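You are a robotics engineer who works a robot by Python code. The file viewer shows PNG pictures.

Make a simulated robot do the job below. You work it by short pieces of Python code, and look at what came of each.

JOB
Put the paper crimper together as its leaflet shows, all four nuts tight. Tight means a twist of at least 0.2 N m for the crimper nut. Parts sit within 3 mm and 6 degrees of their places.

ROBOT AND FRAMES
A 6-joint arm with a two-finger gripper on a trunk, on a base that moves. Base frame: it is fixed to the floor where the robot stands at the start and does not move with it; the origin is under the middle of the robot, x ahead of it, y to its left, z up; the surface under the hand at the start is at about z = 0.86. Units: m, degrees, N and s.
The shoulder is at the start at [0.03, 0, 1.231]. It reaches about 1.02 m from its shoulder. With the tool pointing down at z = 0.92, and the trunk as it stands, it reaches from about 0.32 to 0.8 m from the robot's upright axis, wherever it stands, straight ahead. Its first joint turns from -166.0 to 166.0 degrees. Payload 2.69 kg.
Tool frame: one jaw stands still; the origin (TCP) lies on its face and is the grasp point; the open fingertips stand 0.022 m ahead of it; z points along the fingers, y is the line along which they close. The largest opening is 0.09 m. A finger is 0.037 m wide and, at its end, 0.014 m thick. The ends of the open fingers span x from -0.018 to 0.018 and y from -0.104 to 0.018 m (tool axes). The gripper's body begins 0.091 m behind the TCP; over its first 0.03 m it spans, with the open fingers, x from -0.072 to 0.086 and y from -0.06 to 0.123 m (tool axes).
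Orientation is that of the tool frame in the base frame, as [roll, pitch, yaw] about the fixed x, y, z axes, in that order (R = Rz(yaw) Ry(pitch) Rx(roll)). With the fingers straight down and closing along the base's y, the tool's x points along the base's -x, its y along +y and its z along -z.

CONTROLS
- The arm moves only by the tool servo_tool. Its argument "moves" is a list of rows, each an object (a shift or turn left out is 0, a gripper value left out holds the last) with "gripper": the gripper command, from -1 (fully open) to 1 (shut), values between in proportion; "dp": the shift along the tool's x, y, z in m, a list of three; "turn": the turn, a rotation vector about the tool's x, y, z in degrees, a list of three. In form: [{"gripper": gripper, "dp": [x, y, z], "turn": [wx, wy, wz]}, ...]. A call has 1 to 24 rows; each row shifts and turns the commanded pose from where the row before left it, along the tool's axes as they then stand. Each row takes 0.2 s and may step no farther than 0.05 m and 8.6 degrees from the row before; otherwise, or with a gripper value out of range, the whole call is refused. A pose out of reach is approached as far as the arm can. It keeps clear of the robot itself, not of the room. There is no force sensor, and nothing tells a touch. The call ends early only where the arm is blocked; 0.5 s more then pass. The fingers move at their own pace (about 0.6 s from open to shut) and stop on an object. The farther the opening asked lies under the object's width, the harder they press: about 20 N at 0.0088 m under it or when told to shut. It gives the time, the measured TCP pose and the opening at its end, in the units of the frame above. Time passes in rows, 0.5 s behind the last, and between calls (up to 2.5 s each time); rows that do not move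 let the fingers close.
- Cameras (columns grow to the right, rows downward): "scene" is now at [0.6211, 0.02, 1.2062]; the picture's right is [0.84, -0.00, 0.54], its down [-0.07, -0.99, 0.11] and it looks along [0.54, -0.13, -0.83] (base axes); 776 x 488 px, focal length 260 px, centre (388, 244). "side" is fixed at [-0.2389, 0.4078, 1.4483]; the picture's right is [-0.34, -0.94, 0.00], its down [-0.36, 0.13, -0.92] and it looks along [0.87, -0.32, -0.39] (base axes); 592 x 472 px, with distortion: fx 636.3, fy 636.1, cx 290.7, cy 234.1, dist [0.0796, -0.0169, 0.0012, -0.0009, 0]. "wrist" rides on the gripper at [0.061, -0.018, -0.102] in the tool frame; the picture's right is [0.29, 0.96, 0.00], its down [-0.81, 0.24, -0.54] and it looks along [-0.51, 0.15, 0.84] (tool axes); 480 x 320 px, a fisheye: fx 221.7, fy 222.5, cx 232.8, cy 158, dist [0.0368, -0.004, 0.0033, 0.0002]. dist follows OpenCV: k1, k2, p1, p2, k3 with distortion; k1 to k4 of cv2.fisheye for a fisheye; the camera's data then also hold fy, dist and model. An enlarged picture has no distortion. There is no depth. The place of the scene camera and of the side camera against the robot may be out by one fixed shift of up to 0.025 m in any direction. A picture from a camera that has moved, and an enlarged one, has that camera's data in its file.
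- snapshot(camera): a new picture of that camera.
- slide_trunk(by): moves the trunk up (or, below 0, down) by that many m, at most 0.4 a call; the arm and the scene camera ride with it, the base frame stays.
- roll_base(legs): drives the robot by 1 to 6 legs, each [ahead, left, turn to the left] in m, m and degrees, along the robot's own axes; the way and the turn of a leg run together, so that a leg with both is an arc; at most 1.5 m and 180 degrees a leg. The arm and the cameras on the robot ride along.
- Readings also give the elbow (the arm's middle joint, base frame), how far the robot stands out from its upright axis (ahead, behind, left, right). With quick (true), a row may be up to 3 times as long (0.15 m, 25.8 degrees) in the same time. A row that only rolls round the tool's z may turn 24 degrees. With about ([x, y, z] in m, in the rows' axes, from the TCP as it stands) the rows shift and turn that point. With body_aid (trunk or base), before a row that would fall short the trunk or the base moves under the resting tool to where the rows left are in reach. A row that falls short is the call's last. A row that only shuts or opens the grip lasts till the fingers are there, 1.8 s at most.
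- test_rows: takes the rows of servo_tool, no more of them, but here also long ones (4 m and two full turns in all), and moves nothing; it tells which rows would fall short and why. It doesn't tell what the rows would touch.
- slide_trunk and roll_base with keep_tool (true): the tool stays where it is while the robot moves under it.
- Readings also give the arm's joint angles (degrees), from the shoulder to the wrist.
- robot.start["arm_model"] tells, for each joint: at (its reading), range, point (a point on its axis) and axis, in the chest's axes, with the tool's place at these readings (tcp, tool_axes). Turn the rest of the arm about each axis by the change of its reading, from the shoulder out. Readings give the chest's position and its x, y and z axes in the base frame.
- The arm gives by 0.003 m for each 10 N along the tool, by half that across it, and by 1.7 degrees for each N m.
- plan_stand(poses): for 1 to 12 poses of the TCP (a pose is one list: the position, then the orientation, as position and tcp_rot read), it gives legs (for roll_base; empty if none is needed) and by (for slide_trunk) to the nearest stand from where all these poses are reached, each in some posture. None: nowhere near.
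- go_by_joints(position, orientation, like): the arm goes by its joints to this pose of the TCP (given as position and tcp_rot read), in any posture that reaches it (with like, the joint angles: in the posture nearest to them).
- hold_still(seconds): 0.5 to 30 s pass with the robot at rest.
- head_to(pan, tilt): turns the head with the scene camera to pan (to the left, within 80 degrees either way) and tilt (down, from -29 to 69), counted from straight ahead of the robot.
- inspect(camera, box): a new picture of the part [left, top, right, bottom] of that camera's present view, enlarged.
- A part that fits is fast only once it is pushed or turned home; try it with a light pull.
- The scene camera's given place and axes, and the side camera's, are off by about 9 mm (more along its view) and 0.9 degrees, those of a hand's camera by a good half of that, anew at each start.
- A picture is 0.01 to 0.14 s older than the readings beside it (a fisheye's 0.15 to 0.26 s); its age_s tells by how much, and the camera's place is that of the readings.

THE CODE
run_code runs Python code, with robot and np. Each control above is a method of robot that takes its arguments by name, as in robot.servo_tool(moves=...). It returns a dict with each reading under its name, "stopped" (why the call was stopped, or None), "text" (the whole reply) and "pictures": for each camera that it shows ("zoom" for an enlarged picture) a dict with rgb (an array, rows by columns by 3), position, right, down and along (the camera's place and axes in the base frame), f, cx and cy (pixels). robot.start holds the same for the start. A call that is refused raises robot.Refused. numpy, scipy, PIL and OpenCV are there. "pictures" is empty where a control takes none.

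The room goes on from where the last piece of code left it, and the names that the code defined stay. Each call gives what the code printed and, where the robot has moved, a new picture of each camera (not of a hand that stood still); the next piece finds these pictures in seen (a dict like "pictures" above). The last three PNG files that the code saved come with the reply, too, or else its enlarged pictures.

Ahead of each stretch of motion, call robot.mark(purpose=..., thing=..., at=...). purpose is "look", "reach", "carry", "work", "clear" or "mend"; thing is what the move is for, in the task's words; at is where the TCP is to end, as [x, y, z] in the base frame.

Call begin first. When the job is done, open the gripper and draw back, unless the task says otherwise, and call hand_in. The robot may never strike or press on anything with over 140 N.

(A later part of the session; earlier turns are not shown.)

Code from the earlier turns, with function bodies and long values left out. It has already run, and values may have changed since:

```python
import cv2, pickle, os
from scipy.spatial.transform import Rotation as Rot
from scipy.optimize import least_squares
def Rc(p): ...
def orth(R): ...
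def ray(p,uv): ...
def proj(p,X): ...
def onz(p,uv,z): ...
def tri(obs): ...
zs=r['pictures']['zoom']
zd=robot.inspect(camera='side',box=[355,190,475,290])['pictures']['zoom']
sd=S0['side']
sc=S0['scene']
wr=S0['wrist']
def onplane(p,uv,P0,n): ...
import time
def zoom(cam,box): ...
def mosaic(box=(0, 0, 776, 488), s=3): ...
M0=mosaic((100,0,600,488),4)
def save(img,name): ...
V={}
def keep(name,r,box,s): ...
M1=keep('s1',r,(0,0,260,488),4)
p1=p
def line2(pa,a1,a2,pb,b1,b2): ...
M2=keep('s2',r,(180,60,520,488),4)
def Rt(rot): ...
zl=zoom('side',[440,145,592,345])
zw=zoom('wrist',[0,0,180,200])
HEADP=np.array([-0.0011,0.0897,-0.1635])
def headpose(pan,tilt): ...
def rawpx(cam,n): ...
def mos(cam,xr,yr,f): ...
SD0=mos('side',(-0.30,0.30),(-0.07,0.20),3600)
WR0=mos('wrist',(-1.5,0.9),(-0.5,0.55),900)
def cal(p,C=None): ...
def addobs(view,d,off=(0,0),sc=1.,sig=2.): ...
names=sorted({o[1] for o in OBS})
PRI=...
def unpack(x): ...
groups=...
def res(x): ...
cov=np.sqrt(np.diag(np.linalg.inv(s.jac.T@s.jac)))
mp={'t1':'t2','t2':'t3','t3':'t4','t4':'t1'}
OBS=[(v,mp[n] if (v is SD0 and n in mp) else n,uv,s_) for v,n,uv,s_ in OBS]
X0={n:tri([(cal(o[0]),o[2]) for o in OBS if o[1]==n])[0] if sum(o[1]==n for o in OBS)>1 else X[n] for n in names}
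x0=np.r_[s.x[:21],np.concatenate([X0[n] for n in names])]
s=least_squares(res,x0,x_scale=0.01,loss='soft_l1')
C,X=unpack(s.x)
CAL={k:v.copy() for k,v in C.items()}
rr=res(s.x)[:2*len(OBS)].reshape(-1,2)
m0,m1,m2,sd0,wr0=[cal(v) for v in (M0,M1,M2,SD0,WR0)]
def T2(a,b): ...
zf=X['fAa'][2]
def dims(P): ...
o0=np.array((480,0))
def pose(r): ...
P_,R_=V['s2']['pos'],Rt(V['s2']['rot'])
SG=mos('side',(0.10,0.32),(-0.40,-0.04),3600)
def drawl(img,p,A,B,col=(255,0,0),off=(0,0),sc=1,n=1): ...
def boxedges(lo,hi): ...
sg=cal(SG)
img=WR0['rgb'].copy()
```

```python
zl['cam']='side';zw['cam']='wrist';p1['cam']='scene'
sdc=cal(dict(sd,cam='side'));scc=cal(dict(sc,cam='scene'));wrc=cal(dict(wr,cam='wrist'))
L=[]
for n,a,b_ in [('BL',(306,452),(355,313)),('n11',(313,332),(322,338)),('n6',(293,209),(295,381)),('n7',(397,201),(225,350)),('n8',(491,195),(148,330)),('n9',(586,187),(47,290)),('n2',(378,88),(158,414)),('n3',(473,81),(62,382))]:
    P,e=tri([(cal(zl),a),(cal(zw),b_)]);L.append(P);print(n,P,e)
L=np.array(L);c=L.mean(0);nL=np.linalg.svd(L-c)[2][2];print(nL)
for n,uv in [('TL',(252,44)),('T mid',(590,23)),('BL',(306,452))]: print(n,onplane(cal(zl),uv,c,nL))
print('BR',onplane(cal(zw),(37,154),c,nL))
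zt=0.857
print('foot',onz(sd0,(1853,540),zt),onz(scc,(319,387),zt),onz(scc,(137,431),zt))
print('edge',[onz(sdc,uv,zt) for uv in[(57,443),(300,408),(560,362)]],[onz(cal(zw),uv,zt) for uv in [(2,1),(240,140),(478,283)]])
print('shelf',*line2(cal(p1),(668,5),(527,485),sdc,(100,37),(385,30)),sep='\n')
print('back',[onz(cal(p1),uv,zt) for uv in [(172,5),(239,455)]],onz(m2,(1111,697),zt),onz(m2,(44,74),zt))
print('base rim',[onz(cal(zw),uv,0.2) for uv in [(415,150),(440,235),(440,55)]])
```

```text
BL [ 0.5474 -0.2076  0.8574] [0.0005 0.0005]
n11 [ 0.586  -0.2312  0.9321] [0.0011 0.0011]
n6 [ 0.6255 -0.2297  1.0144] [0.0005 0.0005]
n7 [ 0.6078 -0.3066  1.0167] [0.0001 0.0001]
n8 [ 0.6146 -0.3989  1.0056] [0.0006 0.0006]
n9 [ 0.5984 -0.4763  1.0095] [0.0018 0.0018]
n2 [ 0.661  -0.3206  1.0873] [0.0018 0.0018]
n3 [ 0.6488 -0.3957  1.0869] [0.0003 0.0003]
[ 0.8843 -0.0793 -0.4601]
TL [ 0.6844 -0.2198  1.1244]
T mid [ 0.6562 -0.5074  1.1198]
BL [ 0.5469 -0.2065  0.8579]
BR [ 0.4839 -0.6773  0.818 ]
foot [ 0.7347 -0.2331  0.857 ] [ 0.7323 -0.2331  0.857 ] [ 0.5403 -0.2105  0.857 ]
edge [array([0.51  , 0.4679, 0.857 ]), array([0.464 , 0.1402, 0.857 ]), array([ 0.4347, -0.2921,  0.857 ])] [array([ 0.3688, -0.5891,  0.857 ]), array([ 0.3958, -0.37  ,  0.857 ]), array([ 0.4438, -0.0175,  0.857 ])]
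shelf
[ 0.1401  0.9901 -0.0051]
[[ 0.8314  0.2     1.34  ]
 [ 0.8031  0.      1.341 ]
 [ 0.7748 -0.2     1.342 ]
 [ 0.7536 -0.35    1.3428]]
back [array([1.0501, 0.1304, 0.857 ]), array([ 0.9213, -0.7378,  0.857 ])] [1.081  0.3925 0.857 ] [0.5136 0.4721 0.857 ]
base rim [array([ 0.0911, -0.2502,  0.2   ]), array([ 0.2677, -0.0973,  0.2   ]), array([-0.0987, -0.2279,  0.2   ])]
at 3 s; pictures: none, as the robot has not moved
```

```python
AM=robot.start['arm_model']; JI=[0,1,3,4,5,6]
q0=np.radians(np.array(AM['at'])[JI]); JP=np.array(AM['point'])[JI]; JA=np.array(AM['axis'])[JI]; JA/=np.linalg.norm(JA,axis=1)[:,None]
JR=np.radians(np.array(AM['range'])[JI]); TCP0=np.array(AM['tcp']); RT0=orth(np.array(AM['tool_axes']).T)
def rv(a,t):
    K=np.array([[0,-a[2],a[1]],[a[2],0,-a[0]],[-a[1],a[0],0]]); return np.eye(3)+np.sin(t)*K+(1-np.cos(t))*K@K
def Rz(d): return rv(np.array([0,0,1.]),np.radians(d))
def Ry(d): return rv(np.array([0,1.,0]),np.radians(d))
def Rx(d): return rv(np.array([1.,0,0]),np.radians(d))
def chest_of(r): return np.array(r['chest position']),orth(np.array(r['chest axes']).T)
def fk(q,ch):
    R=ch[1].copy();t=ch[0].copy();pts=[];axs=[]
    for i in range(6):
        pts.append(R@JP[i]+t);axs.append(R@JA[i]); Ri=rv(JA[i],q[i]-q0[i]); t=t+R@(JP[i]-Ri@JP[i]); R=R@Ri
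    return R@TCP0+t,R@RT0,np.array(pts),np.array(axs)
def ik(P,R,ch,q=None,it=60):
    q=(q0 if q is None else q).copy()
    for _ in range(it):
        p,Rr,pts,axs=fk(q,ch); e=np.r_[P-p,0.3*Rot.from_matrix(R@Rr.T).as_rotvec()]
        if np.linalg.norm(e)<1e-5: break
        J=np.r_[np.cross(axs,p-pts).T,0.3*axs.T]; dq=J.T@np.linalg.solve(J@J.T+1e-5*np.eye(6),e)
        q=np.clip(q+dq*min(1,0.3/np.abs(dq).max()),JR[:,0],JR[:,1])
    return q,np.linalg.norm(e)
def TR(yaw,tilt=0,side=0):
    # fingers down, closing along the left of heading 'yaw'; tilt>0 points the fingers toward that heading
    return Rz(yaw)@Ry(-tilt)@Rx(side)@np.diag([-1.,1,-1])
def sdbox(P,c,R,h):
    d=np.abs((P-c)@R)-h; return np.linalg.norm(np.maximum(d,0),axis=-1)+np.minimum(d.max(-1),0)
RB=Rz(-7.9)
Rl=Rz(-6.0)@Ry(27.2)
ENV={'shelf':(np.array([0.8031,0,1.341])+RB@[0.15,0,0.1],RB,np.array([0.15,1,0.1])),
 'wall':(np.array([1.032,0,1.2])+RB@[0.1,0,0],RB,np.array([0.1,1.5,1.2])),
 'bench':(np.array([0.446,0,0.857])+RB@[0.3,-0.13,-0.02],RB,np.array([0.3,0.61,0.02])),
 'leaflet':(np.array([0.6844,-0.2198,1.1244])+Rl@[0.001,-0.225,-0.15],Rl,np.array([0.003,0.225,0.15])),
 'sign':(np.array([1.02,0.297,0.914]),RB,np.array([0.004,0.046,0.05]))}
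def seg(a,b,r,n): return [np.r_[np.array(a)+(np.array(b)-np.array(a))*t,r] for t in np.linspace(0,1,n)]
def toolsph(head=(-75,20),op=0.04):
    S=[]
    for x in(-.02,.02): 
        for z in(-.106,-.135): S+=seg((x,-.047,z),(x,.02,z),.017,5)
    S+=[np.r_[.066,-.02,-.112,.024]]+seg((0,0,-.15),(0,0,-.2),.04,3)+seg((0,.04,-.163),(0,.1,-.163),.018,4)
    c,R=headpose(*head); S+=[np.r_[HEADP+R@[0,-.012,.06],.048]]
    for x in(-.01,.01): S+=seg((x,.009,.013),(x,.012,-.085),.0095,9)+seg((x,-op-.008,.002),(x,-.05,-.085),.0095,8)
    return np.array(S)
def spheres(q,ch,head=(-75,20),op=0.04):
    p,R,pts,axs=fk(q,ch); T=toolsph(head,op); W=pts[4]
    W=W+axs[4]*np.dot(p-W,axs[4])
    A=seg(W-axs[4]*.02,W+axs[4]*.02,.046,3)+seg(W-axs[3]*.03,W-axs[3]*.37,.052,12)+seg(pts[1],pts[2],.06,8)
    return np.c_[T[:,:3]@R.T+p,T[:,3]],np.array(A)
def clear(q,ch,head=(-75,20),op=0.04,env=None):
    T,A=spheres(q,ch,head,op); out={}
    for k,b in (env or ENV).items():
        out[k]=(round(float((sdbox(T[:,:3],*b)-T[:,3]).min())*1000),round(float((sdbox(A[:,:3],*b)-A[:,3]).min())*1000))
    return out
ch0=chest_of(robot.start); print(fk(q0,ch0)[0])
CY=-13.0; CC=np.array([0.8328,-0.2701,0.870]); RC=Rz(CY)
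def cp(u,v,z): return CC+RC@[u,v,z]
keyp={'frR hi':(cp(-.0265,-.08,.126+.05),TR(CY,10)),'frR lo':(cp(-.0265,-.08,.05),TR(CY,10)),'frL hi':(cp(-.0265,.08,.176),TR(CY,10)),'brassR':(cp(0,-.08,.04),TR(CY,0)),'roll':(cp(0,0,.04),TR(CY+90)),
'nutBR':(cp(.029,-.08,.14),TR(CY)),'nutBL':(cp(.029,.08,.14),TR(CY)),'nutFR':(cp(-.029,-.08,.14),TR(CY)),'nutB':(np.array([.919,-.074,.89]),TR(0)),'nutD':(np.array([.838,.347,.89]),TR(20)),'white2':(np.array([.955,.15,.91]),TR(20,10)),'rollB':(np.array([.94,.05,.9]),TR(82)),'frA':(np.array([.676,-.007,.915]),TR(60,10))}
for bx,by in[(0.16,0.0),(0.15,-0.08)]:
  for hz in(1.11,1.17,1.23):
    ch=(np.array([bx,by,hz]),Rz(-8)); print('stand',bx,by,hz)
    for k,(P,R) in keyp.items():
        q,e=ik(P,R,ch); c=clear(q,ch); print('  %-7s e%.3f elbow%4.0f j6 %4.0f'%(k,e,np.degrees(q[2]),np.degrees(q[4])),{a:b for a,b in c.items() if min(b)<45 and a!='bench'},end=';')
    print()
```

```text
[ 0.5475 -0.078   1.1553]
stand 0.16 0.0 1.11
  frR hi  e0.000 elbow  73 j6   57 {'shelf': (58, 7), 'leaflet': (11, 123)};  frR lo  e0.000 elbow  79 j6   43 {'leaflet': (39, 19)};  frL hi  e0.000 elbow  81 j6   53 {'shelf': (58, -1), 'leaflet': (40, 138)};  brassR  e0.000 elbow  59 j6   62 {'leaflet': (86, 39)};  roll    e0.000 elbow  65 j6   59 {};  nutBR   e0.000 elbow  42 j6   79 {'shelf': (91, 22), 'wall': (24, 85)};  nutBL   e0.000 elbow  53 j6   73 {'shelf': (91, 7), 'wall': (10, 75)};  nutFR   e0.000 elbow  64 j6   68 {'shelf': (91, 21), 'leaflet': (19, 107)};  nutB    e0.000 elbow  52 j6   64 {'wall': (6, 55)};  nutD    e0.000 elbow  50 j6   65 {};  white2  e0.000 elbow  48 j6   58 {};  rollB   e0.000 elbow  42 j6   70 {'wall': (34, 48)};  frA     e0.000 elbow 118 j6   30 {};
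stand 0.16 0.0 1.17
  frR hi  e0.000 elbow  77 j6   50 {'shelf': (58, 4), 'leaflet': (11, 123)};  frR lo  e0.000 elbow  79 j6   38 {'leaflet': (39, 22)};  frL hi  e0.000 elbow  84 j6   46 {'shelf': (58, -4), 'leaflet': (40, 138)};  brassR  e0.000 elbow  59 j6   57 {};  roll    e0.000 elbow  65 j6   54 {};  nutBR   e0.000 elbow  46 j6   72 {'shelf': (91, 7), 'wall': (24, 85)};  nutBL   e0.000 elbow  57 j6   67 {'shelf': (91, -7), 'wall': (10, 75)};  nutFR   e0.000 elbow  67 j6   61 {'shelf': (91, 14), 'leaflet': (19, 112)};  nutB    e0.000 elbow  51 j6   60 {'wall': (6, 55)};  nutD    e0.000 elbow  50 j6   61 {};  white2  e0.000 elbow  49 j6   53 {};  rollB   e0.000 elbow  42 j6   66 {'wall': (34, 48)};  frA     e0.000 elbow 118 j6   23 {};
stand 0.16 0.0 1.23
  frR hi  e0.000 elbow  79 j6   44 {'shelf': (58, 0), 'leaflet': (11, 122)};  frR lo  e0.000 elbow  78 j6   33 {'leaflet': (39, 24)};  frL hi  e0.000 elbow  86 j6   40 {'shelf': (58, -8), 'leaflet': (40, 138)};  brassR  e0.000 elbow  58 j6   53 {};  roll    e0.000 elbow  64 j6   50 {};  nutBR   e0.000 elbow  48 j6   66 {'shelf': (91, -5), 'wall': (24, 85)};  nutBL   e0.000 elbow  58 j6   61 {'shelf': (91, -18), 'wall': (10, 75)};  nutFR   e0.000 elbow  69 j6   56 {'shelf': (91, 5), 'leaflet': (19, 115)};  nutB    e0.000 elbow  49 j6   57 {'wall': (6, 55)};  nutD    e0.000 elbow  47 j6   58 {};  white2  e0.000 elbow  46 j6   49 {};  rollB   e0.000 elbow  39 j6   63 {'wall': (34, 48)};  frA     e0.000 elbow 117 j6   17 {};
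stand 0.15 -0.08 1.11
  frR hi  e0.000 elbow  80 j6   53 {'shelf': (58, 6), 'leaflet': (11, 124)};  frR lo  e0.000 elbow  86 j6   39 {'leaflet': (39, 20)};  frL hi  e0.000 elbow  83 j6   52 {'shelf': (58, -1), 'leaflet': (40, 139)};  brassR  e0.000 elbow  68 j6   58 {};  roll    e0.000 elbow  70 j6   56 {};  nutBR   e0.000 elbow  53 j6   73 {'shelf': (91, 11), 'wall': (24, 87)};  nutBL   e0.000 elbow  56 j6   72 {'shelf': (91, 4), 'wall': (10, 78)};  nutFR   e0.000 elbow  72 j6   64 {'shelf': (91, 18), 'leaflet': (19, 110)};  nutB    e0.000 elbow  49 j6   66 {'wall': (6, 53)};  nutD    e0.006 elbow   2 j6   92 {};  white2  e0.000 elbow  31 j6   66 {};  rollB   e0.000 elbow  28 j6   77 {'wall': (34, 46)};  frA     e0.000 elbow 116 j6   29 {};
stand 0.15 -0.08 1.17
  frR hi  e0.000 elbow  84 j6   46 {'shelf': (58, 2), 'leaflet': (11, 124)};  frR lo  e0.000 elbow  86 j6   34 {'leaflet': (39, 23)};  frL hi  e0.000 elbow  86 j6   45 {'shelf': (58, -5), 'leaflet': (40, 139)};  brassR  e0.000 elbow  68 j6   53 {};  roll    e0.000 elbow  70 j6   51 {};  nutBR   e0.000 elbow  57 j6   67 {'shelf': (91, -3), 'wall': (24, 87)};  nutBL   e0.000 elbow  60 j6   65 {'shelf': (91, -10), 'wall': (10, 78)};  nutFR   e0.000 elbow  75 j6   58 {'shelf': (91, 10), 'leaflet': (19, 114)};  nutB    e0.000 elbow  48 j6   62 {'wall': (6, 53)};  nutD    e0.008 elbow   2 j6   87 {};  white2  e0.000 elbow  32 j6   62 {};  rollB   e0.000 elbow  28 j6   73 {'wall': (34, 46)};  frA     e0.000 elbow 116 j6   22 {};
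stand 0.15 -0.08 1.23
  frR hi  e0.000 elbow  86 j6   40 {'shelf': (58, -1), 'leaflet': (11, 124)};  frR lo  e0.000 elbow  85 j6   29 {'leaflet': (39, 26)};  frL hi  e0.000 elbow  88 j6   39 {'shelf': (58, -8), 'leaflet': (40, 139)};  brassR  e0.000 elbow  66 j6   49 {};  roll    e0.000 elbow  69 j6   47 {'shelf': (191, 43)};  nutBR   e0.000 elbow  58 j6   61 {'shelf': (91, -15), 'wall': (24, 87)};  nutBL   e0.000 elbow  61 j6   60 {'shelf': (91, -21), 'wall': (10, 78)};  nutFR   e0.000 elbow  76 j6   52 {'shelf': (91, 1), 'leaflet': (19, 117)};  nutB    e0.000 elbow  46 j6   58 {'wall': (6, 53)};  nutD    e0.014 elbow   2 j6   82 {};  white2  e0.000 elbow  27 j6   59 {};  rollB   e0.000 elbow  22 j6   72 {'wall': (34, 46)};  frA     e0.000 elbow 115 j6   16 {};
at 3 s; pictures: none, as the robot has not moved
```

```python
def mc(P,R,ch,head=(-75,20),op=.04,skip=('bench',)):
    q,e=ik(P,R,ch); c=clear(q,ch,head,op); m=min((min(v),k,int(np.argmin(v))) for k,v in c.items() if k not in skip); return m,e,np.degrees(q)
for bx,by in[(0.16,0.0),(0.12,0.0)]:
  for hz in(0.96,1.02,1.08):
    ch=(np.array([bx,by,hz]),Rz(-8)); print('stand',bx,by,hz)
    s_=''
    for k in ['brassR','roll','nutBR','nutBL','nutFR','nutB','nutD','white2','rollB','frA']:
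        q,e=ik(*keyp[k],ch); c=clear(q,ch); s_+=' %s el%.0f sh%d lf%d;'%(k,np.degrees(q[2]),c['shelf'][1],c['leaflet'][1])
    print(s_)
    for v in(-.08,.08):
        best=[]
        for u in(-.0265,.0265):
            for tilt in(0,5,10,15,20,25,30):
                for h in(.04,.05):
                    ms=[mc(cp(u,v,z+h),TR(CY,tilt),ch,head=(-70,25),op=.02)[0] for z in(0,.06,.09,.125)]
                    best.append((min(ms),u,tilt,h))
        print('   frame',v,sorted(best,reverse=True)[:3])
```

```text
stand 0.16 0.0 0.96
 brassR el50 sh125 lf1; roll el57 sh117 lf11; nutBR el2 sh53 lf-1; nutBL el29 sh45 lf73; nutFR el47 sh40 lf75; nutB el43 sh137 lf120; nutD el41 sh160 lf335; white2 el37 sh135 lf250; rollB el28 sh148 lf198; frA el111 sh187 lf116;
   frame -0.08 [((9, 'shelf', 1), -0.0265, 5, 0.05), ((9, 'shelf', 1), -0.0265, 0, 0.05), ((8, 'leaflet', 1), 0.0265, 10, 0.05)]
   frame 0.08 [((30, 'leaflet', 1), -0.0265, 15, 0.04), ((28, 'shelf', 1), 0.0265, 25, 0.05), ((27, 'shelf', 1), 0.0265, 20, 0.04)]
stand 0.16 0.0 1.02
 brassR el55 sh109 lf20; roll el61 sh102 lf29; nutBR el25 sh43 lf58; nutBL el43 sh33 lf104; nutFR el56 sh33 lf92; nutB el48 sh115 lf129; nutD el47 sh153 lf353; white2 el44 sh116 lf262; rollB el37 sh124 lf207; frA el115 sh183 lf116;
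   frame -0.08 [((17, 'shelf', 1), 0.0265, 5, 0.04), ((15, 'shelf', 1), 0.0265, 10, 0.04), ((13, 'shelf', 1), -0.0265, 5, 0.04)]
   frame 0.08 [((30, 'leaflet', 1), 0.0265, 25, 0.04), ((26, 'shelf', 1), -0.0265, 15, 0.04), ((26, 'leaflet', 1), 0.0265, 30, 0.05)]
stand 0.16 0.0 1.08
 brassR el58 sh94 lf34; roll el64 sh85 lf43; nutBR el38 sh30 lf93; nutBL el51 sh15 lf125; nutFR el62 sh25 lf104; nutB el51 sh96 lf138; nutD el50 sh144 lf368; white2 el48 sh99 lf272; rollB el41 sh103 lf216; frA el117 sh175 lf117;
   frame -0.08 [((14, 'shelf', 1), 0.0265, 20, 0.05), ((13, 'shelf', 1), 0.0265, 15, 0.04), ((10, 'shelf', 1), 0.0265, 0, 0.04)]
   frame 0.08 [((29, 'shelf', 1), 0.0265, 25, 0.04), ((26, 'leaflet', 1), 0.0265, 30, 0.05), ((25, 'leaflet', 1), 0.0265, 30, 0.04)]
stand 0.12 0.0 0.96
 brassR el29 sh140 lf-27; roll el40 sh132 lf-11; nutBR el2 sh64 lf3; nutBL el2 sh57 lf36; nutFR el24 sh46 lf50; nutB el2 sh169 lf114; nutD el19 sh169 lf337; white2 el2 sh155 lf231; rollB el6 sh163 lf188; frA el104 sh188 lf116;
   frame -0.08 [((1, 'leaflet', 1), -0.0265, 5, 0.05), ((-1, 'leaflet', 1), -0.0265, 10, 0.05), ((-3, 'leaflet', 1), -0.0265, 0, 0.05)]
   frame 0.08 [((28, 'wall', 0), 0.0265, 5, 0.04), ((28, 'leaflet', 1), 0.0265, 20, 0.04), ((27, 'leaflet', 1), 0.0265, 25, 0.05)]
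stand 0.12 0.0 1.02
 brassR el38 sh127 lf-2; roll el47 sh118 lf10; nutBR el2 sh56 lf17; nutBL el2 sh50 lf48; nutFR el41 sh39 lf79; nutB el16 sh160 lf115; nutD el18 sh164 lf347; white2 el4 sh150 lf237; rollB el8 sh156 lf195; frA el107 sh184 lf116;
   frame -0.08 [((9, 'leaflet', 1), 0.0265, 15, 0.05), ((9, 'leaflet', 1), 0.0265, 10, 0.05), ((8, 'shelf', 1), -0.0265, 5, 0.05)]
   frame 0.08 [((28, 'shelf', 1), -0.0265, 15, 0.04), ((27, 'leaflet', 1), 0.0265, 25, 0.04), ((26, 'shelf', 1), 0.0265, 25, 0.05)]
stand 0.12 0.0 1.08
 brassR el43 sh113 lf16; roll el50 sh104 lf27; nutBR el2 sh50 lf33; nutBL el27 sh38 lf95; nutFR el49 sh32 lf94; nutB el26 sh136 lf120; nutD el27 sh159 lf365; white2 el11 sh143 lf247; rollB el10 sh150 lf201; frA el110 sh179 lf117;
   frame -0.08 [((14, 'shelf', 1), 0.0265, 10, 0.04), ((12, 'shelf', 1), 0.0265, 5, 0.05), ((12, 'shelf', 1), -0.0265, 5, 0.04)]
   frame 0.08 [((30, 'leaflet', 1), 0.0265, 25, 0.04), ((26, 'leaflet', 1), 0.0265, 30, 0.05), ((25, 'shelf', 1), -0.0265, 15, 0.04)]
at 3 s; pictures: none, as the robot has not moved
```

```python
from scipy.ndimage import map_coordinates, gaussian_filter
D=dict(fH=.105,fT=.008,fO=.040,fI=.013,fS=.016,sp=.029,sv=.080,fh=.0042,
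 bx=.0125,by=.0088,bX=.018,bY=.012,gr=.0052,hbrass=.02,hwhite=.04,hblack=.02,hred=.01,
 sL=.040,sW=.0085,sH=.008,sh=.004,nR=.013,nH=.012,nh=.003,
 rR=.02,rL=.052,cR=.007,cL=.068,aR=.005,aS=.096,aL=.118,
 BU=.069,BV=.099,BH=.013,pH=.121,pR=.003,gU=-.056,gV=.022,gH=.013,
 tU=.0247,tV=.0445,tH=.054,tT=.007,tO=0.,fU=.011,fV=.032,fZ=.012,cU=.007,cV=.014,kR=.027,kH=.03,kT=.014,hR=.011)
def geom(t,D):
    # segments, circles(c,axis,r,a0,a1), cylinders(a,b,r), occluder boxes, occluder cylinders
    S=[];Ci=[];Cy=[];B=[];d=D
    def box(lo,hi,edges=True):
        B.append((np.array(lo,float),np.array(hi,float)))
        if edges: S.extend(boxedges(lo,hi))
    def cyl(a,b,r,ax,ends=(1,1)):
        Cy.append((np.array(a,float),np.array(b,float),r))
        for e,c in zip(ends,(a,b)):
            if e: Ci.append((np.array(c,float),ax,r,0,360))
    if t=='frame':
        for s in(-1,1):
            xs=sorted((s*d['fI'],s*d['fO'])); box((xs[0],-d['fT'],0),(xs[1],d['fT'],d['fH'])); Ci.append((np.array([s*d['sp'],0,d['fH']]),2,d['fh'],0,360))
        box((-d['fI'],-d['fT'],0),(d['fI'],d['fT'],d['fS']))
    elif t in('brass','white','black','red'):
        h=d['h'+t]; top=t in('brass','white'); bot=t in('white','black')
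        box((-d['bx'],-d['by'],0),(d['bx'],d['by'],h),False)
        for sx in(-1,1):
            for z in(0,h): S.append((np.array([sx*d['bx'],-d['by'],z]),np.array([sx*d['bx'],d['by'],z])))
        for s in(-1,1):
            ys=sorted((s*d['by'],s*d['bY'])); box((-d['bX'],ys[0],0),(d['bX'],ys[1],h),False)
            for y in ys:
                for sx in(-1,1):
                    S.append((np.array([sx*d['bX'],y,0]),np.array([sx*d['bX'],y,h])))
                    for z,g in((0,bot),(h,top)):
                        x0=d['bx'] if abs(y)<d['bY']-1e-6 else (d['gr']+.001 if g else 0)
                        S.append((np.array([sx*x0,y,z]),np.array([sx*d['bX'],y,z])))
            for sx in(-1,1):
                for z in(0,h): S.append((np.array([sx*d['bX'],ys[0],z]),np.array([sx*d['bX'],ys[1],z])))
            if top: Ci.append((np.array([0,s*d['bY'],h]),1,d['gr'],180,360))
            if bot: Ci.append((np.array([0,s*d['bY'],0]),1,d['gr'],0,180))
    elif t=='strap':
        box((-d['sL'],-d['sW'],0),(d['sL'],d['sW'],d['sH']))
        for s in(-1,1): Ci.append((np.array([s*d['sp'],0,d['sH']]),2,d['sh'],0,360))
    elif t=='nut':
        cyl((0,0,0),(0,0,d['nH']),d['nR'],2); Ci.append((np.array([0,0,d['nH']]),2,d['nh'],0,360))
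    elif t in('rollL','rollS'):
        cyl((0,-d['rL'],0),(0,d['rL'],0),d['rR'],1)
        for s in(-1,1):
            cyl((0,s*d['rL'],0),(0,s*d['cL'],0),d['cR'],1,(0,1)); cyl((0,s*d['cL'],0),(0,s*(d['aL'] if(s<0 and t=='rollL') else d['aS']),0),d['aR'],1,(0,1))
    elif t=='base':
        box((-d['BU'],-d['BV'],-d['BH']),(d['BU'],d['BV'],0))
        for su in(-1,1):
            for sv in(-1,1): cyl((su*d['sp'],sv*d['sv'],0),(su*d['sp'],sv*d['sv'],d['pH']-.001),d['pR'],2,(1,0)); Ci.append((np.array([su*d['sp'],sv*d['sv'],d['pH']]),2,.002,0,360))
            cyl((d['gU'],su*d['gV'],0),(d['gU'],su*d['gV'],d['gH']),d['pR'],2,(1,1))
    elif t=='table':
        box((d['tO']-d['tU'],-d['tV'],d['tH']-d['tT']),(d['tO']+d['tU'],d['tV'],d['tH'])); box((-d['fU'],-d['fV'],0),(d['fU'],d['fV'],d['fZ'])); box((-d['cU'],-d['cV'],d['fZ']),(d['cU'],d['cV'],d['tH']-d['tT']))
        for s in(-1,1): Ci.append((np.array([0,s*d['gV'],d['fZ']]),2,d['sh'],0,360))
    elif t=='knob':
        cyl((0,0,d['kH']-d['kT']),(0,0,d['kH']),d['kR'],2); cyl((0,0,0),(0,0,d['kH']-d['kT']),d['hR'],2,(1,0))
    elif t=='board': box((-.169,-.229,-.008),(.169,.229,0))
    return S,Ci,Cy,B
def mk(t,P,yaw): return dict(t=t,P=np.array(P,float),R=Rz(yaw))
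def yawof(R): return np.degrees(np.arctan2(R[1,0],R[0,0]))
def ang(a,b): return np.degrees(np.arctan2(b[1]-a[1],b[0]-a[0]))
zb=0.8646
def two(t,v,a,b,h,o=(0,0),dy=0):
    A,B=onz(v,np.add(a,o),zb+h),onz(v,np.add(b,o),zb+h); c=(A+B)/2; print(t,np.linalg.norm(A-B).round(4),end='; '); return mk(t,[c[0],c[1],zb],ang(A,B)+dy)
PT={}
PT['base']=mk('base',CC,CY)
PT['board']=mk('board',np.mean([X[n] for n in('bFL','bFR','bBL','bBR')],0),-7.9)
for n,t,a,b in[('frA','frame','fAa','fAb'),('frB','frame','fBa','fBb'),('strap1','strap','s1a','s1b'),('strap2','strap','s2a','s2b')]:
    c=(X[a]+X[b])/2; PT[n]=mk(t,[c[0],c[1],zb],ang(X[a],X[b]))
for n in'ABCD': PT['nut'+n]=mk('nut',[*X['n'+n][:2],zb],0)
PT['red1']=two('red',m0,(295,648),(294,528),.01,o0)
PT['red2']=two('red',m0,(422,847),(420,738),.01,o0)
PT['white1']=two('white',m0,(478,652),(453,531),.04,o0)
PT['white2']=two('white',m0,(1012,472),(996,416),.04,o0,dy=0)
PT['black1']=two('black',m0,(641,772),(635,674),.02,o0)
PT['black2']=two('black',m2,(646,598),(666,553),.02)
PT['brass1']=two('brass',m0,(553,202),(562,130),.02,o0,dy=90)
PT['brass2']=two('brass',m0,(272,1108),(298,1047),.02,o0,dy=90)
for n,t,a,b in[('rollA','rollL',(760,870),(800,590)),('rollB','rollS',(897,892),(935,645))]:
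    PT[n]=two(t,m0,a,b,.026,o0,dy=-90); PT[n]['P'][2]=zb+.026
PT['table']=mk('table',[.8679,.2626,zb],26)
PT['knob']=mk('knob',[*onz(m2,(1027,833),zb+.03)[:2],zb],0)
def circ(c,ax,r,a):
    a=np.radians(a); e=np.eye(3); e1,e2={2:(e[0],e[1]),1:(e[0],e[2])}[ax]
    return c+r*(np.outer(np.cos(a),e1)+np.outer(np.sin(a),e2)), -np.outer(np.sin(a),e1)+np.outer(np.cos(a),e2)
def samples(pt,o,D,counts=None,step=.002):
    S,Ci,Cy,B=geom(pt['t'],D); ol=pt['R'].T@(o-pt['P']); Ps=[];Ts=[];cs=[];k=0
    segs=list(S)
    for a,b,r in Cy:
        ax=(b-a)/np.linalg.norm(b-a); w=ol-a; w=w-ax*(w@ax); dd=np.linalg.norm(w); w/=dd; s_=np.cross(ax,w); ca=min(r/dd,.99)
        for sg in(-1,1): off=r*(w*ca+sg*s_*np.sqrt(1-ca*ca)); segs.append((a+off,b+off))
    for a,b in segs:
        L=np.linalg.norm(b-a); n=counts[k] if counts else max(1,min(14,int(L/step))); k+=1; cs.append(n)
        t=(np.arange(n)+1)/(n+1); Ps.append(a+np.outer(t,b-a)); Ts.append(np.tile((b-a)/max(L,1e-9),(n,1)))
    for c,ax,r,a0,a1 in Ci:
        n=counts[k] if counts else max(6,min(30,int(r*np.radians(a1-a0)/step*1.3))); k+=1; cs.append(n)
        p,t=circ(c,ax,r,a0+(a1-a0)*(np.arange(n)+.5)/n); Ps.append(p);Ts.append(t)
    return np.vstack(Ps)@pt['R'].T+pt['P'],np.vstack(Ts)@pt['R'].T,cs
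def occluded(Pw,o,parts,D,sh=.0004):
    occ=np.zeros(len(Pw),bool)
    for pt in parts:
        if 'boxes' in pt: B,Cy=pt['boxes'],[]
        else: _,_,Cy,B=geom(pt['t'],D)
        ol=pt['R'].T@(o-pt['P']); d=(Pw-pt['P'])@pt['R']-ol; d[np.abs(d)<1e-12]=1e-12
        for lo,hi in B:
            t1=(lo+sh-ol)/d;t2=(hi-sh-ol)/d; tn=np.minimum(t1,t2).max(1);tf=np.maximum(t1,t2).min(1); occ|=(tn<tf)&(tn<1)&(tf>0)
        for a,b,r in Cy:
            L=np.linalg.norm(b-a);ax=(b-a)/L; w=ol-a; wa=w@ax; da=d@ax; da[np.abs(da)<1e-12]=1e-12; wp=w-ax*wa; dp=d-np.outer(da,ax)
            A=(dp*dp).sum(1)+1e-15;Bq=dp@wp;Cq=wp@wp-(r-sh)**2; disc=Bq*Bq-A*Cq; sq=np.sqrt(np.maximum(disc,0))
            t1=(sh-wa)/da;t2=(L-sh-wa)/da; tn=np.maximum((-Bq-sq)/A,np.minimum(t1,t2));tf=np.minimum((-Bq+sq)/A,np.maximum(t1,t2)); occ|=(disc>0)&(tn<tf)&(tn<1)&(tf>0)
    return occ
def pin(v,P):
    c=(P-v['position'])@np.c_[v['right'],v['down'],v['along']]; return c[:,:2]/np.maximum(c[:,2:],1e-4)*v['f']+[v['cx'],v['cy']]
def overlay(view,names,box=None,sc=1.,parts=None,col=(255,0,255),step=.0012,pad=25,maxw=900):
    parts=parts or PT; v=cal(view); o=v['position']; pts=[]
    for n in names:
        P,T,cs=samples(parts[n],o,D,step=step); P,T,_=samples(parts[n],o,D,counts=[c*2 if c>=14 else c for c in cs]); vis=~occluded(P,o,list(parts.values())+view.get('occ',[]),D); pts.append(pin(v,P[vis]))
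    pts=np.vstack(pts); H,W=view['rgb'].shape[:2]
    if box is None: box=[max(0,int(pts[:,0].min())-pad),max(0,int(pts[:,1].min())-pad),min(W,int(pts[:,0].max())+pad),min(H,int(pts[:,1].max())+pad)]; sc=min(sc,maxw/max(box[2]-box[0],box[3]-box[1]))
    img=cv2.resize(view['rgb'][box[1]:box[3],box[0]:box[2]],None,fx=sc,fy=sc,interpolation=cv2.INTER_CUBIC if sc>=1 else cv2.INTER_AREA)
    for p in (pts-box[:2]+.5)*sc-.5: 
        if np.abs(p).max()<1e4: cv2.circle(img,tuple(np.round(p*16).astype(int)),14,col,-1,cv2.LINE_AA,4)
    return img
save(overlay(M2,list(PT),box=(280,500,1130,1700),sc=1),'a.png')
save(overlay(SD0,list(PT),box=(60,250,1560,900),sc=.85),'b.png')
```

```text
red 0.0339; red 0.0342; white 0.0335; white 0.0216; black 0.033; black 0.026; brass 0.0216; brass 0.0193; rollL 0.1034; rollS 0.1008;
at 3 s; pictures: a.png, b.png
```

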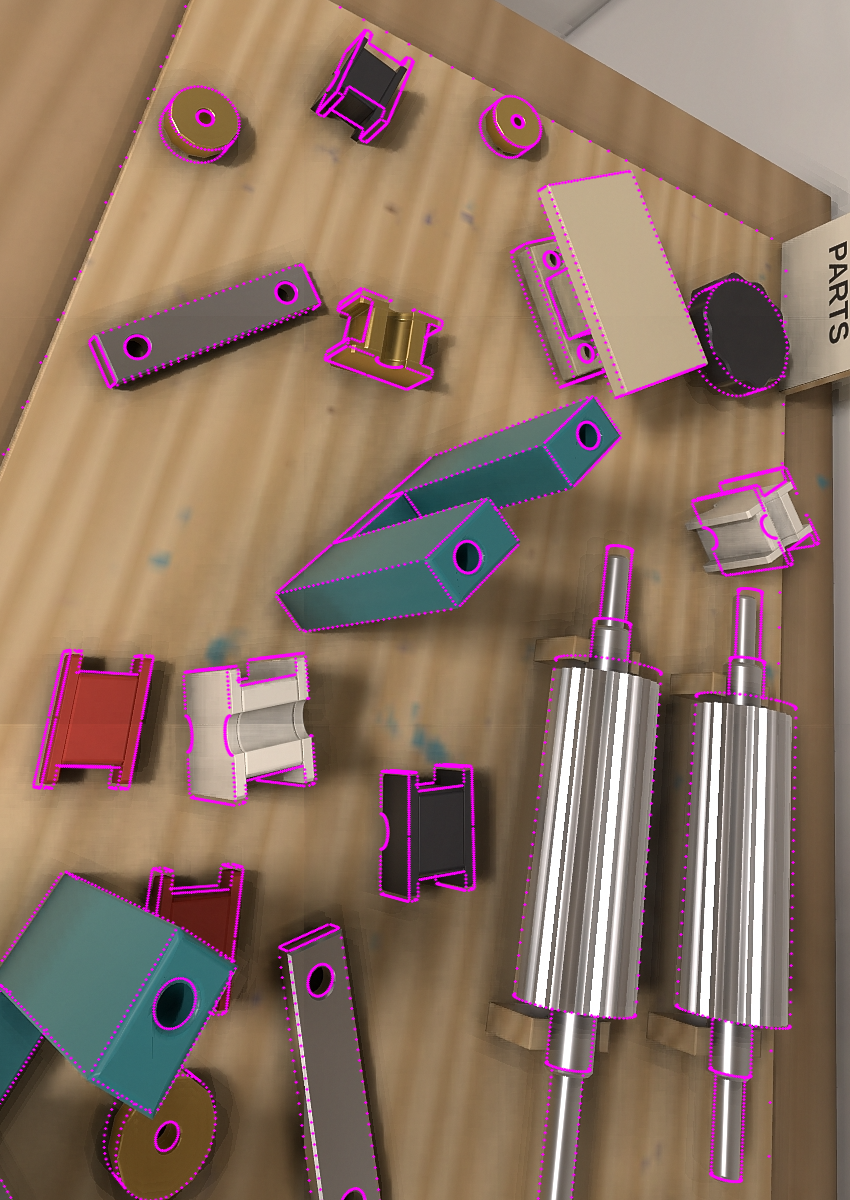

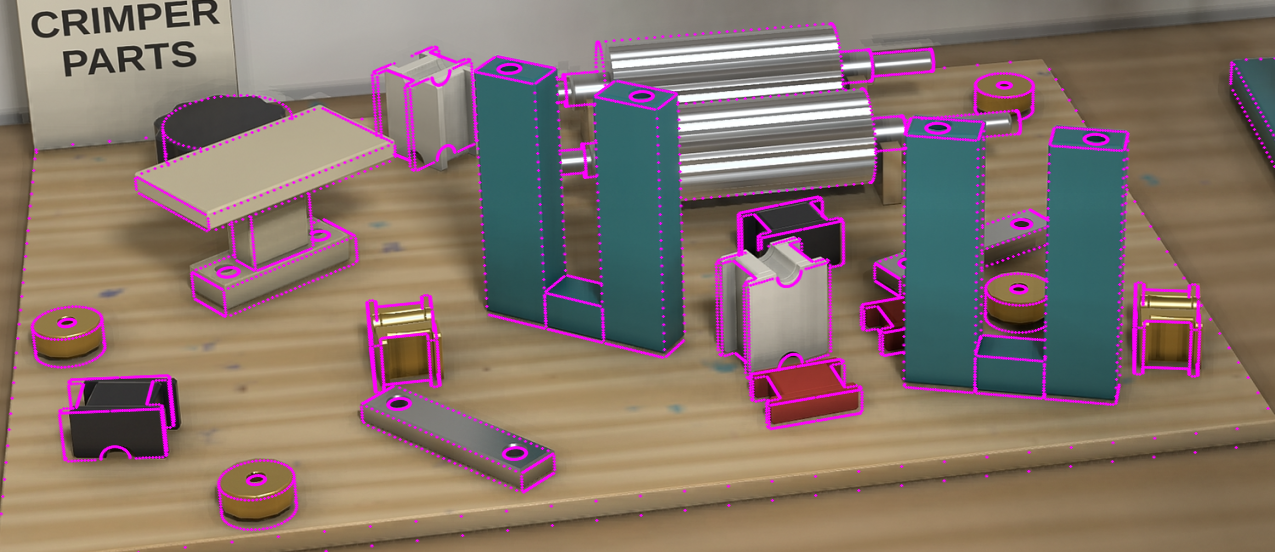

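```python
TD={'frame':['fH','fT','fO','fI','fS','sp','fh'],'strap':['sL','sW','sH','sp','sh'],'nut':['nR','nH','nh'],'rollL':['rR','rL','cR','cL','aR','aS','aL'],'rollS':['rR','rL','cR','cL','aR','aS'],
'base':['BU','BV','BH','pH','pR','gU','gV','gH','sp','sv'],'table':['tU','tV','tH','tT','tO','fU','fV','fZ','cU','cV','gV'],'knob':['kR','kH','kT','hR'],'board':[]}
for t in('brass','white','black','red'): TD[t]=['bx','by','bX','bY','gr','h'+t]
def lab(view):
    if '_lab' not in view:
        a=cv2.cvtColor(view['rgb'],cv2.COLOR_RGB2LAB).astype(np.float32); a[...,1:]*=1.8
        view['_lab']=cv2.GaussianBlur(a,(0,0),1.0 if view['cam']!='wrist' else 1.3)
    return view['_lab']
def snap(view,uv,n,rad):
    L=lab(view); s=np.arange(-rad-1,rad+1.01,.5); t=np.c_[-n[:,1],n[:,0]]; prof=0
    for k in(-2,0,2):
        m=(uv[:,None]+n[:,None]*s[None,:,None]+t[:,None]*k).astype(np.float32); prof=prof+cv2.remap(L,m[...,0],m[...,1],cv2.INTER_LINEAR,borderMode=cv2.BORDER_REPLICATE)/3
    g=np.linalg.norm(prof[:,4:]-prof[:,:-4],axis=2)/2; s=s[2:-2]
    pk=np.zeros_like(g); pk[:,1:-1]=np.where((g[:,1:-1]>=g[:,:-2])&(g[:,1:-1]>g[:,2:]),g[:,1:-1],0)
    i=np.argmax(np.sqrt(pk)*np.exp(-.5*(s/(rad*.6))**2),1).clip(1,len(s)-2); r=np.arange(len(i)); a,b,c=g[r,i-1],g[r,i],g[r,i+1]
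    return s[i]+.25*((a-c)/np.minimum(a-2*b+c,-1e-6)).clip(-1,1),pk[r,i]
def vcal(view):
    v=cal(view); e=view.get('err')
    if e is not None:
        R=Rot.from_rotvec(e[3:]).as_matrix(); v.update(position=v['position']+e[:3],right=R@v['right'],down=R@v['down'],along=R@v['along'])
    return v
def edgeobs(view,pt,occs,rad_m,gmin=2.5):
    v=vcal(view);o=v['position'];P,T,cs=samples(pt,o,D);Rv=np.c_[v['right'],v['down'],v['along']];c=(P-o)@Rv;uv=pin(v,P);H,W=view['rgb'].shape[:2]
    ok=(c[:,2]>.02)&(uv[:,0]>8)&(uv[:,0]<W-8)&(uv[:,1]>8)&(uv[:,1]<H-8)
    if ok.sum()<5: return None
    ok[ok]=~occluded(P[ok],o,occs+view.get('occ',[]),D)
    t2=pin(v,P+T*1e-4)-uv; ln=np.linalg.norm(t2,axis=1); ok&=ln>.15e-4*v['f']/np.maximum(c[:,2],.02)
    if ok.sum()<5: return None
    n=np.c_[-t2[:,1],t2[:,0]]/np.maximum(ln,1e-12)[:,None]; idx=np.where(ok)[0]; ppm=v['f']/np.median(c[ok,2])
    off,g=snap(view,uv[idx],n[idx],max(3,round(rad_m*ppm))); k=g>gmin; idx,off,g=idx[k],off[k],g[k]
    if len(idx)<5: return None
    c=c[idx];n=n[idx];G=(v['f']/c[:,2:]*np.c_[n,-(n*c[:,:2]).sum(1)/c[:,2]])@Rv.T
    sig=np.hypot(.00022*ppm,.6); w=np.minimum(g/8,1)**.5/(1+(off/max(rad_m*ppm*.4,sig*1.3))**2)**.5/sig
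    return dict(P=P[idx],G=G,r=-off,w=w,idx=idx,cs=cs,o=o,Rv=Rv,ppm=ppm)
def fit(pairs,free,dims=(),cams=(),verr=False,rads=(.003,.002,.0012,.0008,.0008),parts=None,verbose=True,extra=None):
    # pairs: (view,[names]); free: name -> string of dofs out of 'xyzabc' (world axes), 'Z' = shared board height
    parts=parts or PT; ix={};n=0
    def add(k,m):
        nonlocal n; ix[k]=slice(n,n+m); n+=m
    for k,f in free.items(): add(k,len(f.replace('Z','')))
    if any('Z' in f for f in free.values()): add('Z',1)
    for k in dims: add('d'+k,1)
    for k in cams: add('c'+k,len(CAL[k]))
    if verr:
        for v,_ in pairs:
            if v['cam']!='side': v.setdefault('err',np.zeros(6)); add(id(v),6)
    for rad in rads:
        Hm=np.eye(n)*1e3;b=np.zeros(n);st={}
        for view,ns in pairs:
            occs=[p for k,p in (view.get('parts') or parts).items()]
            for nm in ns:
                pt=parts[nm]; e=edgeobs(view,pt,occs,rad)
                if e is None: continue
                G,P=e['G'],e['P'];J=np.zeros((len(P),n)); J6=np.c_[G,np.cross(P-pt['P'],G)]; Jc=-np.c_[G,np.cross(P-e['o'],G)]
                f=free.get(nm,'')
                if f.replace('Z',''): J[:,ix[nm]]=J6[:,['xyzabc'.index(c) for c in f if c!='Z']]
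                if 'Z' in f: J[:,ix['Z']]=G[:,2:]
                for k in TD.get(pt['t'],[]):
                    if k in dims:
                        P2=samples(pt,e['o'],{**D,k:D[k]+1e-5},e['cs'])[0][e['idx']]; J[:,ix['d'+k]]=((P2-P)*G).sum(1)[:,None]/1e-5
                if view['cam'] in cams:
                    j=np.c_[Jc[:,:3]@e['Rv'],Jc[:,3:]@e['Rv']]; J[:,ix['c'+view['cam']]]=np.c_[j,-G] if view['cam']=='scene' else j
                if id(view) in ix: J[:,ix[id(view)]]=Jc
                w=e['w']*.35; Jw=J*w[:,None]; Hm+=Jw.T@Jw; b+=Jw.T@(e['r']*w); st.setdefault(nm,[]).append(e['r']/e['ppm']*1000)
        for k in cams: s_=ix['c'+k]; Hm[s_,s_]+=np.diag(1/PRI[k]**2); b[s_]+=CAL[k]/PRI[k]**2
        for v,_ in pairs:
            if id(v) in ix: s_=ix[id(v)]; sg=np.r_[[VE[0]]*3,[np.radians(VE[1])]*3]; Hm[s_,s_]+=np.diag(1/sg**2); b[s_]+=v['err']/sg**2
        for k in dims: Hm[ix['d'+k],ix['d'+k]]+=1/.002**2
        if extra: extra(Hm,b,ix)
        dx=-np.linalg.solve(Hm,b)
        for k,f in free.items():
            d6=np.zeros(6); d6[['xyzabc'.index(c) for c in f if c!='Z']]=dx[ix[k]]
            if 'Z' in f: d6[2]+=dx[ix['Z']][0]
            parts[k]['P']=parts[k]['P']+d6[:3]; parts[k]['R']=Rot.from_rotvec(d6[3:]).as_matrix()@parts[k]['R']
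        for k in dims: D[k]+=float(dx[ix['d'+k]][0])
        for k in cams: CAL[k]=CAL[k]+dx[ix['c'+k]]
        for v,_ in pairs:
            if id(v) in ix: v['err']=v['err']+dx[ix[id(v)]]
    sd_=np.sqrt(np.diag(np.linalg.inv(Hm)))
    if verbose:
        for k in free:
            r=np.concatenate(st.get(k,[[9]])); print('%-7s'%k,(parts[k]['P']*1000).round(1),Rot.from_matrix(parts[k]['R']).as_euler('xyz',degrees=True).round(2),'n',len(r),'mad %.2f'%np.median(np.abs(r)),'sd',(sd_[ix[k]]*1000).round(2) if verbose>1 else '')
        if dims: print({k:round(D[k]*1000,2) for k in dims})
        for k in cams: print(k,(CAL[k]*1000).round(2),'sd',(sd_[ix['c'+k]]*1000).round(2))
    return sd_,ix
VE=(.0003,.06)
def gripocc(P,R,op):
    a=np.arctan2(op-.043,.09); Rm=R@Rx(np.degrees(a))
    return [dict(P=P,R=R,boxes=[(np.array([-.019,-.0005,-.091]),np.array([.019,.024,-.025])),(np.array([-.019,-.0005,-.03]),np.array([.019,.017,.023])),(np.array([-.035,-.062,-.15]),np.array([.035,.035,-.09]))]),
            dict(P=P+R@[0,-.043,-.085],R=Rm,boxes=[(np.array([-.019,-.024,-.01]),np.array([.019,.003,.103]))])]
WR0['occ']=gripocc(P_,R_,.09)+[dict(P=ENV['leaflet'][0],R=ENV['leaflet'][1],boxes=[(-ENV['leaflet'][2]-.002,ENV['leaflet'][2]+.002)])]
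LEAF=WR0['occ'][-1]; SD0['occ']=[LEAF]
_cal=cal
def overlay_(view,*a,**k):
    return overlay(view,*a,**k)
PT['white2']['R']=Rz(12); PT['black2']['P']+=[-.002,-.003,0]
D.update(bX=.017,bY=.0115,rL=.050,aR=.0045,cL=.066,aS=.094,aL=.116,sH=.007,nH=.011,kH=.034,cU=.009)
allp=[k for k in PT if k!='board']
pairs=[(v,allp) for v in(M0,M1,M2,SD0,WR0)]
free={k:('xycZ' if PT[k]['t'] not in('nut','knob') else 'xyZ') for k in allp}; free['base']='xyzc'; free['rollA']=free['rollB']='xyzc'
t0=time.time()
fit(pairs,{k:f.replace('Z','') for k,f in free.items()},rads=(.004,.003,.002),verbose=False)
fit(pairs,free,dims=list(D),cams=('scene','side','wrist'),verr=True,rads=(.002,.0015,.0012,.001,.0008,.0008)); print(time.time()-t0)
```

```text
base    [ 832.8 -272.2  872. ] [  0.     0.   -12.99] n 986 mad 0.13 sd 
frA     [689.8  14.5 865.8] [ 0.    0.   60.01] n 711 mad 0.10 sd 
frB     [789.2 154.5 865.8] [ 0.    0.   44.45] n 752 mad 0.11 sd 
strap1  [717.6 222.  865.8] [ 0.    0.   33.44] n 399 mad 0.14 sd 
strap2  [789.7  -6.4 865.8] [  0.     0.   -73.65] n 283 mad 0.11 sd 
nutA    [739.2  -8.6 865.8] [0. 0. 0.] n 177 mad 0.15 sd 
nutB    [920.7 -76.3 865.8] [0. 0. 0.] n 258 mad 0.21 sd 
nutC    [700.1 297.1 865.8] [0. 0. 0.] n 200 mad 0.17 sd 
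nutD    [839.3 346.7 865.8] [0. 0. 0.] n 200 mad 0.21 sd 
red1    [703.   92.7 865.8] [ 0.    0.   89.47] n 351 mad 0.08 sd 
red2    [740.6  34.5 865.8] [ 0.    0.   91.69] n 178 mad 0.08 sd 
white1  [743.6  91.5 865.8] [  0.     0.   101.71] n 485 mad 0.09 sd 
white2  [969.4 178.  865.8] [ 0.    0.   14.92] n 269 mad 0.35 sd 
black1  [814.   61.2 865.8] [ 0.    0.   94.06] n 375 mad 0.11 sd 
black2  [760.6 334.3 865.8] [ 0.    0.   69.62] n 406 mad 0.19 sd 
brass1  [782.9 226.4 865.8] [  0.    0.  175.9] n 468 mad 0.19 sd 
brass2  [693.9 -52.7 865.8] [  0.     0.   156.47] n 375 mad 0.15 sd 
rollA   [870.9  59.9 891.1] [ 0.    0.   -8.04] n 621 mad 0.14 sd 
rollB   [940.4  50.2 891. ] [ 0.    0.   -8.03] n 722 mad 0.14 sd 
table   [872.  263.1 865.8] [ 0.    0.   26.11] n 598 mad 0.15 sd 
knob    [958.9 264.7 865.8] [0. 0. 0.] n 104 mad 0.31 sd 
{'fH': 104.07, 'fT': 7.98, 'fO': 39.98, 'fI': 12.51, 'fS': 14.66, 'sp': 29.0, 'sv': 80.02, 'fh': 3.7, 'bx': 11.93, 'by': 8.59, 'bX': 16.99, 'bY': 11.64, 'gr': 4.98, 'hbrass': 19.24, 'hwhite': 39.78, 'hblack': 19.37, 'hred': 9.39, 'sL': 40.01, 'sW': 8.95, 'sH': 6.8, 'sh': 3.72, 'nR': 12.71, 'nH': 11.41, 'nh': 3.13, 'rR': 20.15, 'rL': 49.97, 'cR': 7.88, 'cL': 66.46, 'aR': 4.97, 'aS': 94.31, 'aL': 117.17, 'BU': 69.22, 'BV': 99.43, 'BH': 12.66, 'pH': 121.04, 'pR': 2.9, 'gU': -54.94, 'gV': 22.01, 'gH': 10.48, 'tU': 24.37, 'tV': 44.86, 'tH': 54.58, 'tT': 7.68, 'tO': -2.98, 'fU': 12.16, 'fV': 30.15, 'fZ': 11.51, 'cU': 11.45, 'cV': 13.71, 'kR': 27.55, 'kH': 32.99, 'kT': 13.19, 'hR': 9.16}
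scene [  8.63   0.9    3.96   6.43   0.57 -17.16  -4.06   1.58  -5.4 ] sd [0.85 0.75 0.9  1.23 0.86 1.11 3.33 3.13 4.03]
side [ 0.28  6.04 -3.4   1.03 -2.47  0.87] sd [3.46 3.82 6.02 0.62 1.43 0.64]
wrist [-0.92  2.05 -2.09  4.15 -6.48 -2.93] sd [3.08 3.14 4.09 1.71 1.63 1.61]
18.546561241149902
at 3 s; pictures: none, as the robot has not moved
```

```python
sdc=cal(dict(sd,cam='side'))
for z in(0.95,1.0,1.05): print(z,[np.hypot(*(onz(sdc,uv,z)[:2]-[.003,0])).round(3) for uv in[(455,470),(470,425),(500,402),(545,391)]])
print('edge',[onz(sdc,uv,0.858) for uv in[(57,443),(300,408),(430,385)]])
ST=dict(r=robot.start,g=-1.)
def upd(r):
    ST['r']=r; return r
def cur(): return pose(ST['r'])
def curq(): return np.radians(np.array(ST['r']['joint angles'])[JI])
def gcmd(op): return float(np.clip(1-2*op/.09,-1,1))
def plan(wps,start=None,vmax=.045,wmax=8.,blend=.03,ramp=2.5,g0=None):
    # wps: (P,R[,opening]); a rounded polyline, sampled into rows with eased ends
    P0,R0=start or cur(); g=ST['g'] if g0 is None else g0
    N=[(np.array(P0),R0,g)]
    for w in wps: 
        if len(w)>2 and w[2] is not None: g=gcmd(w[2])
        N.append((np.array(w[0],float),w[1],g))
    def lerp(a,b,t): return (a[0]+(b[0]-a[0])*t,a[1]@Rot.from_rotvec(Rot.from_matrix(a[1].T@b[1]).as_rotvec()*t).as_matrix(),a[2]+(b[2]-a[2])*t)
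    def dist(a,b): return max(np.linalg.norm(a[0]-b[0])/vmax,np.degrees(Rot.from_matrix(a[1].T@b[1]).magnitude())/wmax)
    dense=[N[0]];prev=N[0]
    for i in range(1,len(N)):
        if i<len(N)-1:
            la=max(np.linalg.norm(N[i][0]-N[i-1][0]),1e-6);lb=max(np.linalg.norm(N[i+1][0]-N[i][0]),1e-6); bl=blend[i-1] if hasattr(blend,'__len__') else blend
            a=lerp(N[i],N[i-1],min(.5,bl/la));b=lerp(N[i],N[i+1],min(.5,bl/lb))
            dense+=[lerp(prev,a,t) for t in np.linspace(0,1,25)[1:]]+[lerp(lerp(a,N[i],t),lerp(N[i],b,t),t) for t in np.linspace(0,1,13)[1:]];prev=b
        else: dense+=[lerp(prev,N[i],t) for t in np.linspace(0,1,25)[1:]]
    s=np.r_[0,np.cumsum([dist(a,b)+1e-9 for a,b in zip(dense,dense[1:])])]
    n=max(1,int(np.ceil(s[-1])))
    while True:
        k=np.arange(n)+1; v=np.minimum(1,np.minimum(k,n+1-k)/ramp)
        if v.sum()>=s[-1]: break
        n+=1
    out=[]
    for x in np.cumsum(v)/v.sum()*s[-1]:
        i=min(np.searchsorted(s,x),len(s)-1); i=max(i,1); out.append(lerp(dense[i-1],dense[i],np.clip((x-s[i-1])/(s[i]-s[i-1]),0,1)))
    return out
def rows_of(ps,start=None):
    P,R=start or cur(); rows=[]
    for p,r,g in ps:
        rows.append(dict(dp=[round(float(x),5) for x in R.T@(p-P)],turn=[round(float(x),3) for x in np.degrees(Rot.from_matrix(R.T@r).as_rotvec())],gripper=round(float(g),4))); P,R=p,r
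    return rows
def partpts(pt,D=None):
    S,Ci,Cy,B=geom(pt['t'],D or globals()['D']); return Cy,B
def partdist(S,pt):
    Cy,B=partpts(pt); L=(S[:,:3]-pt['P'])@pt['R']; d=np.full(len(S),9.)
    for lo,hi in B: d=np.minimum(d,sdbox(L,(lo+hi)/2,np.eye(3),(hi-lo)/2))
    for a,b,r in Cy:
        h=np.linalg.norm(b-a)/2;ax=(b-a)/(2*h);w=L-(a+b)/2;wa=w@ax;q=np.c_[np.linalg.norm(w-np.outer(wa,ax),axis=1)-r,np.abs(wa)-h]; d=np.minimum(d,np.linalg.norm(np.maximum(q,0),axis=1)+np.minimum(q.max(1),0))
    return d-S[:,3]
def surf(pt):
    P,_,_=samples(pt,pt['P']+[.3,.2,1],D,step=.004); return np.c_[P,np.zeros(len(P))]
def check(ps,ch=None,head=None,skip=(),held=None,lim=25,q=None):
    ch=ch or chest_of(ST['r']); head=head or ST['r']['head pan, tilt']; q=curq() if q is None else q; worst={}; Q=[]; emax=0
    def note(k,v,i):
        if k not in worst or v<worst[k][0]: worst[k]=(round(v),i)
    for i,(p,r,g) in enumerate(ps):
        op=max((1-g)*.045,held[3] if held else 0); q,e=ik(p,r,ch,q); emax=max(emax,e); Q.append(np.degrees(q)); T,A=spheres(q,ch,head,op)
        for k,b in ENV.items():
            if k=='bench': continue
            note(k+'/hand',(sdbox(T[:,:3],*b)-T[:,3]).min()*1000,i); note(k+'/arm',(sdbox(A[:,:3],*b)-A[:,3]).min()*1000,i)
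        Hs=None
        if held: Hs=surf(dict(t=PT[held[0]]['t'],P=p+r@held[1],R=r@held[2])); note('leaflet/held',sdbox(Hs[:,:3],*ENV['leaflet']).min()*1000,i)
        for k,pt in PT.items():
            if k in skip or (held and k==held[0]) or (k!='board' and np.linalg.norm(pt['P']-p)>.33): continue
            note(k,partdist(np.r_[T,A],pt).min()*1000,i)
            if held: note(k+'/held',partdist(Hs,pt).min()*1000,i)
    Q=np.array(Q); print('rows',len(ps),'ik err %.4f'%emax,'q end',Q[-1].round(0),'max dq',np.abs(np.diff(Q,axis=0)).max(0).round(0) if len(Q)>1 else '',{k:v for k,v in sorted(worst.items(),key=lambda x:x[1]) if v[0]<lim}); return q
def run(ps,start=None):
    rows=rows_of(ps,start); r=None
    for i in range(0,len(rows),24):
        r=upd(robot.servo_tool(moves=rows[i:i+24]))
        if r['stopped']: print('STOPPED',r['stopped']); break
    ST['g']=ps[-1][2]; P,R=cur(); ST['aim']=(ps[-1][0],ps[-1][1])
    print('t',r['t'],'pos',P,'err mm',((P-ps[-1][0])*1000).round(1),'deg',np.degrees(Rot.from_matrix(R@ps[-1][1].T).as_rotvec()).round(2),'open',r['opening'],'q',r['joint angles'],'chest z',r['chest position'][2]); return r
def fp(n,u,v,z): return PT[n]['P']+PT[n]['R']@[u,v,z]
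yA=yawof(PT['frA']['R']); RA=TR(yA,15); GA=fp('frA',-.0265,.008+.002,.045)
ch1=(np.array([.157,0,1.051]),np.eye(3))
W1=GA+[0,0,.115]-Rz(yA)@[.05,0,0]
ps=plan([(W1,RA,.04)]); q1,e=ik(*cur(),ch1); print(np.degrees(q1),W1); check(ps,ch1,q=q1,head=(55,20),lim=60)
```

```text
0.95 [np.float64(0.207), np.float64(0.253), np.float64(0.281), np.float64(0.301)]
1.0 [np.float64(0.182), np.float64(0.208), np.float64(0.224), np.float64(0.233)]
1.05 [np.float64(0.172), np.float64(0.176), np.float64(0.176), np.float64(0.171)]
edge [array([0.5074, 0.468 , 0.858 ]), array([0.461 , 0.1412, 0.858 ]), array([ 0.4456, -0.0636,  0.858 ])]
[ 11.9907  -4.7389 111.5142  -0.0356  73.4827 -11.9833] [ 0.6429 -0.0468  1.0258]
rows 10 ik err 0.0000 q end [ 13.  11. 115.  19.  51. -85.] max dq [0. 2. 1. 3. 3. 9.] {'frA': (43, 9)}
at 3 s; pictures: none, as the robot has not moved
```

```python
robot.mark(purpose='reach',thing='first side frame',at=[round(float(x),4) for x in GA])
r=upd(robot.roll_base(legs=[[0.154,0,0]],keep_tool=True)); print(r['text'])
if not r['stopped']:
    r=upd(robot.slide_trunk(by=-0.18,keep_tool=True)); print(r['text'])
```

```text
t: 6.8
position: [0.5498, -0.0785, 1.1528]
tcp_rot: [180.0, -0.1, 180.0]
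opening: 0.0896
joint angles: [12.0, 5.9, 0.0, 129.4, 0.0, 44.7, -12.1]
elbow: [0.2642, -0.0208, 1.633]
trunk travel left (down, up): [-0.3, 0.24]
robot x, y, heading: [0.1535, -0.0024, 0.2]
stands out: [0.475, 0.27, 0.27, 0.27]
chest position: [0.1564, -0.0003, 1.2319]
chest axes: [[1.0, 0.0, -0.0019], [0.0, 1.0, 0.0003], [0.0019, -0.0003, 1.0]]
head pan, tilt: [-35.0, -25.1]
t: 10.0
position: [0.5501, -0.0776, 1.154]
tcp_rot: [180.0, -0.1, 180.0]
opening: 0.0896
joint angles: [11.9, -5.2, 0.0, 111.5, 0.0, 73.7, -11.9]
elbow: [0.1868, -0.0026, 1.4625]
trunk travel left (down, up): [-0.12, 0.42]
robot x, y, heading: [0.1533, -0.0024, 0.2]
stands out: [0.476, 0.27, 0.27, 0.27]
chest position: [0.1543, 0.0004, 1.0519]
chest axes: [[1.0, 0.0, -0.0016], [0.0, 1.0, 0.0002], [0.0016, -0.0002, 1.0]]
head pan, tilt: [-35.0, -25.1]
at 10 s; pictures: scene, wrist, side
```

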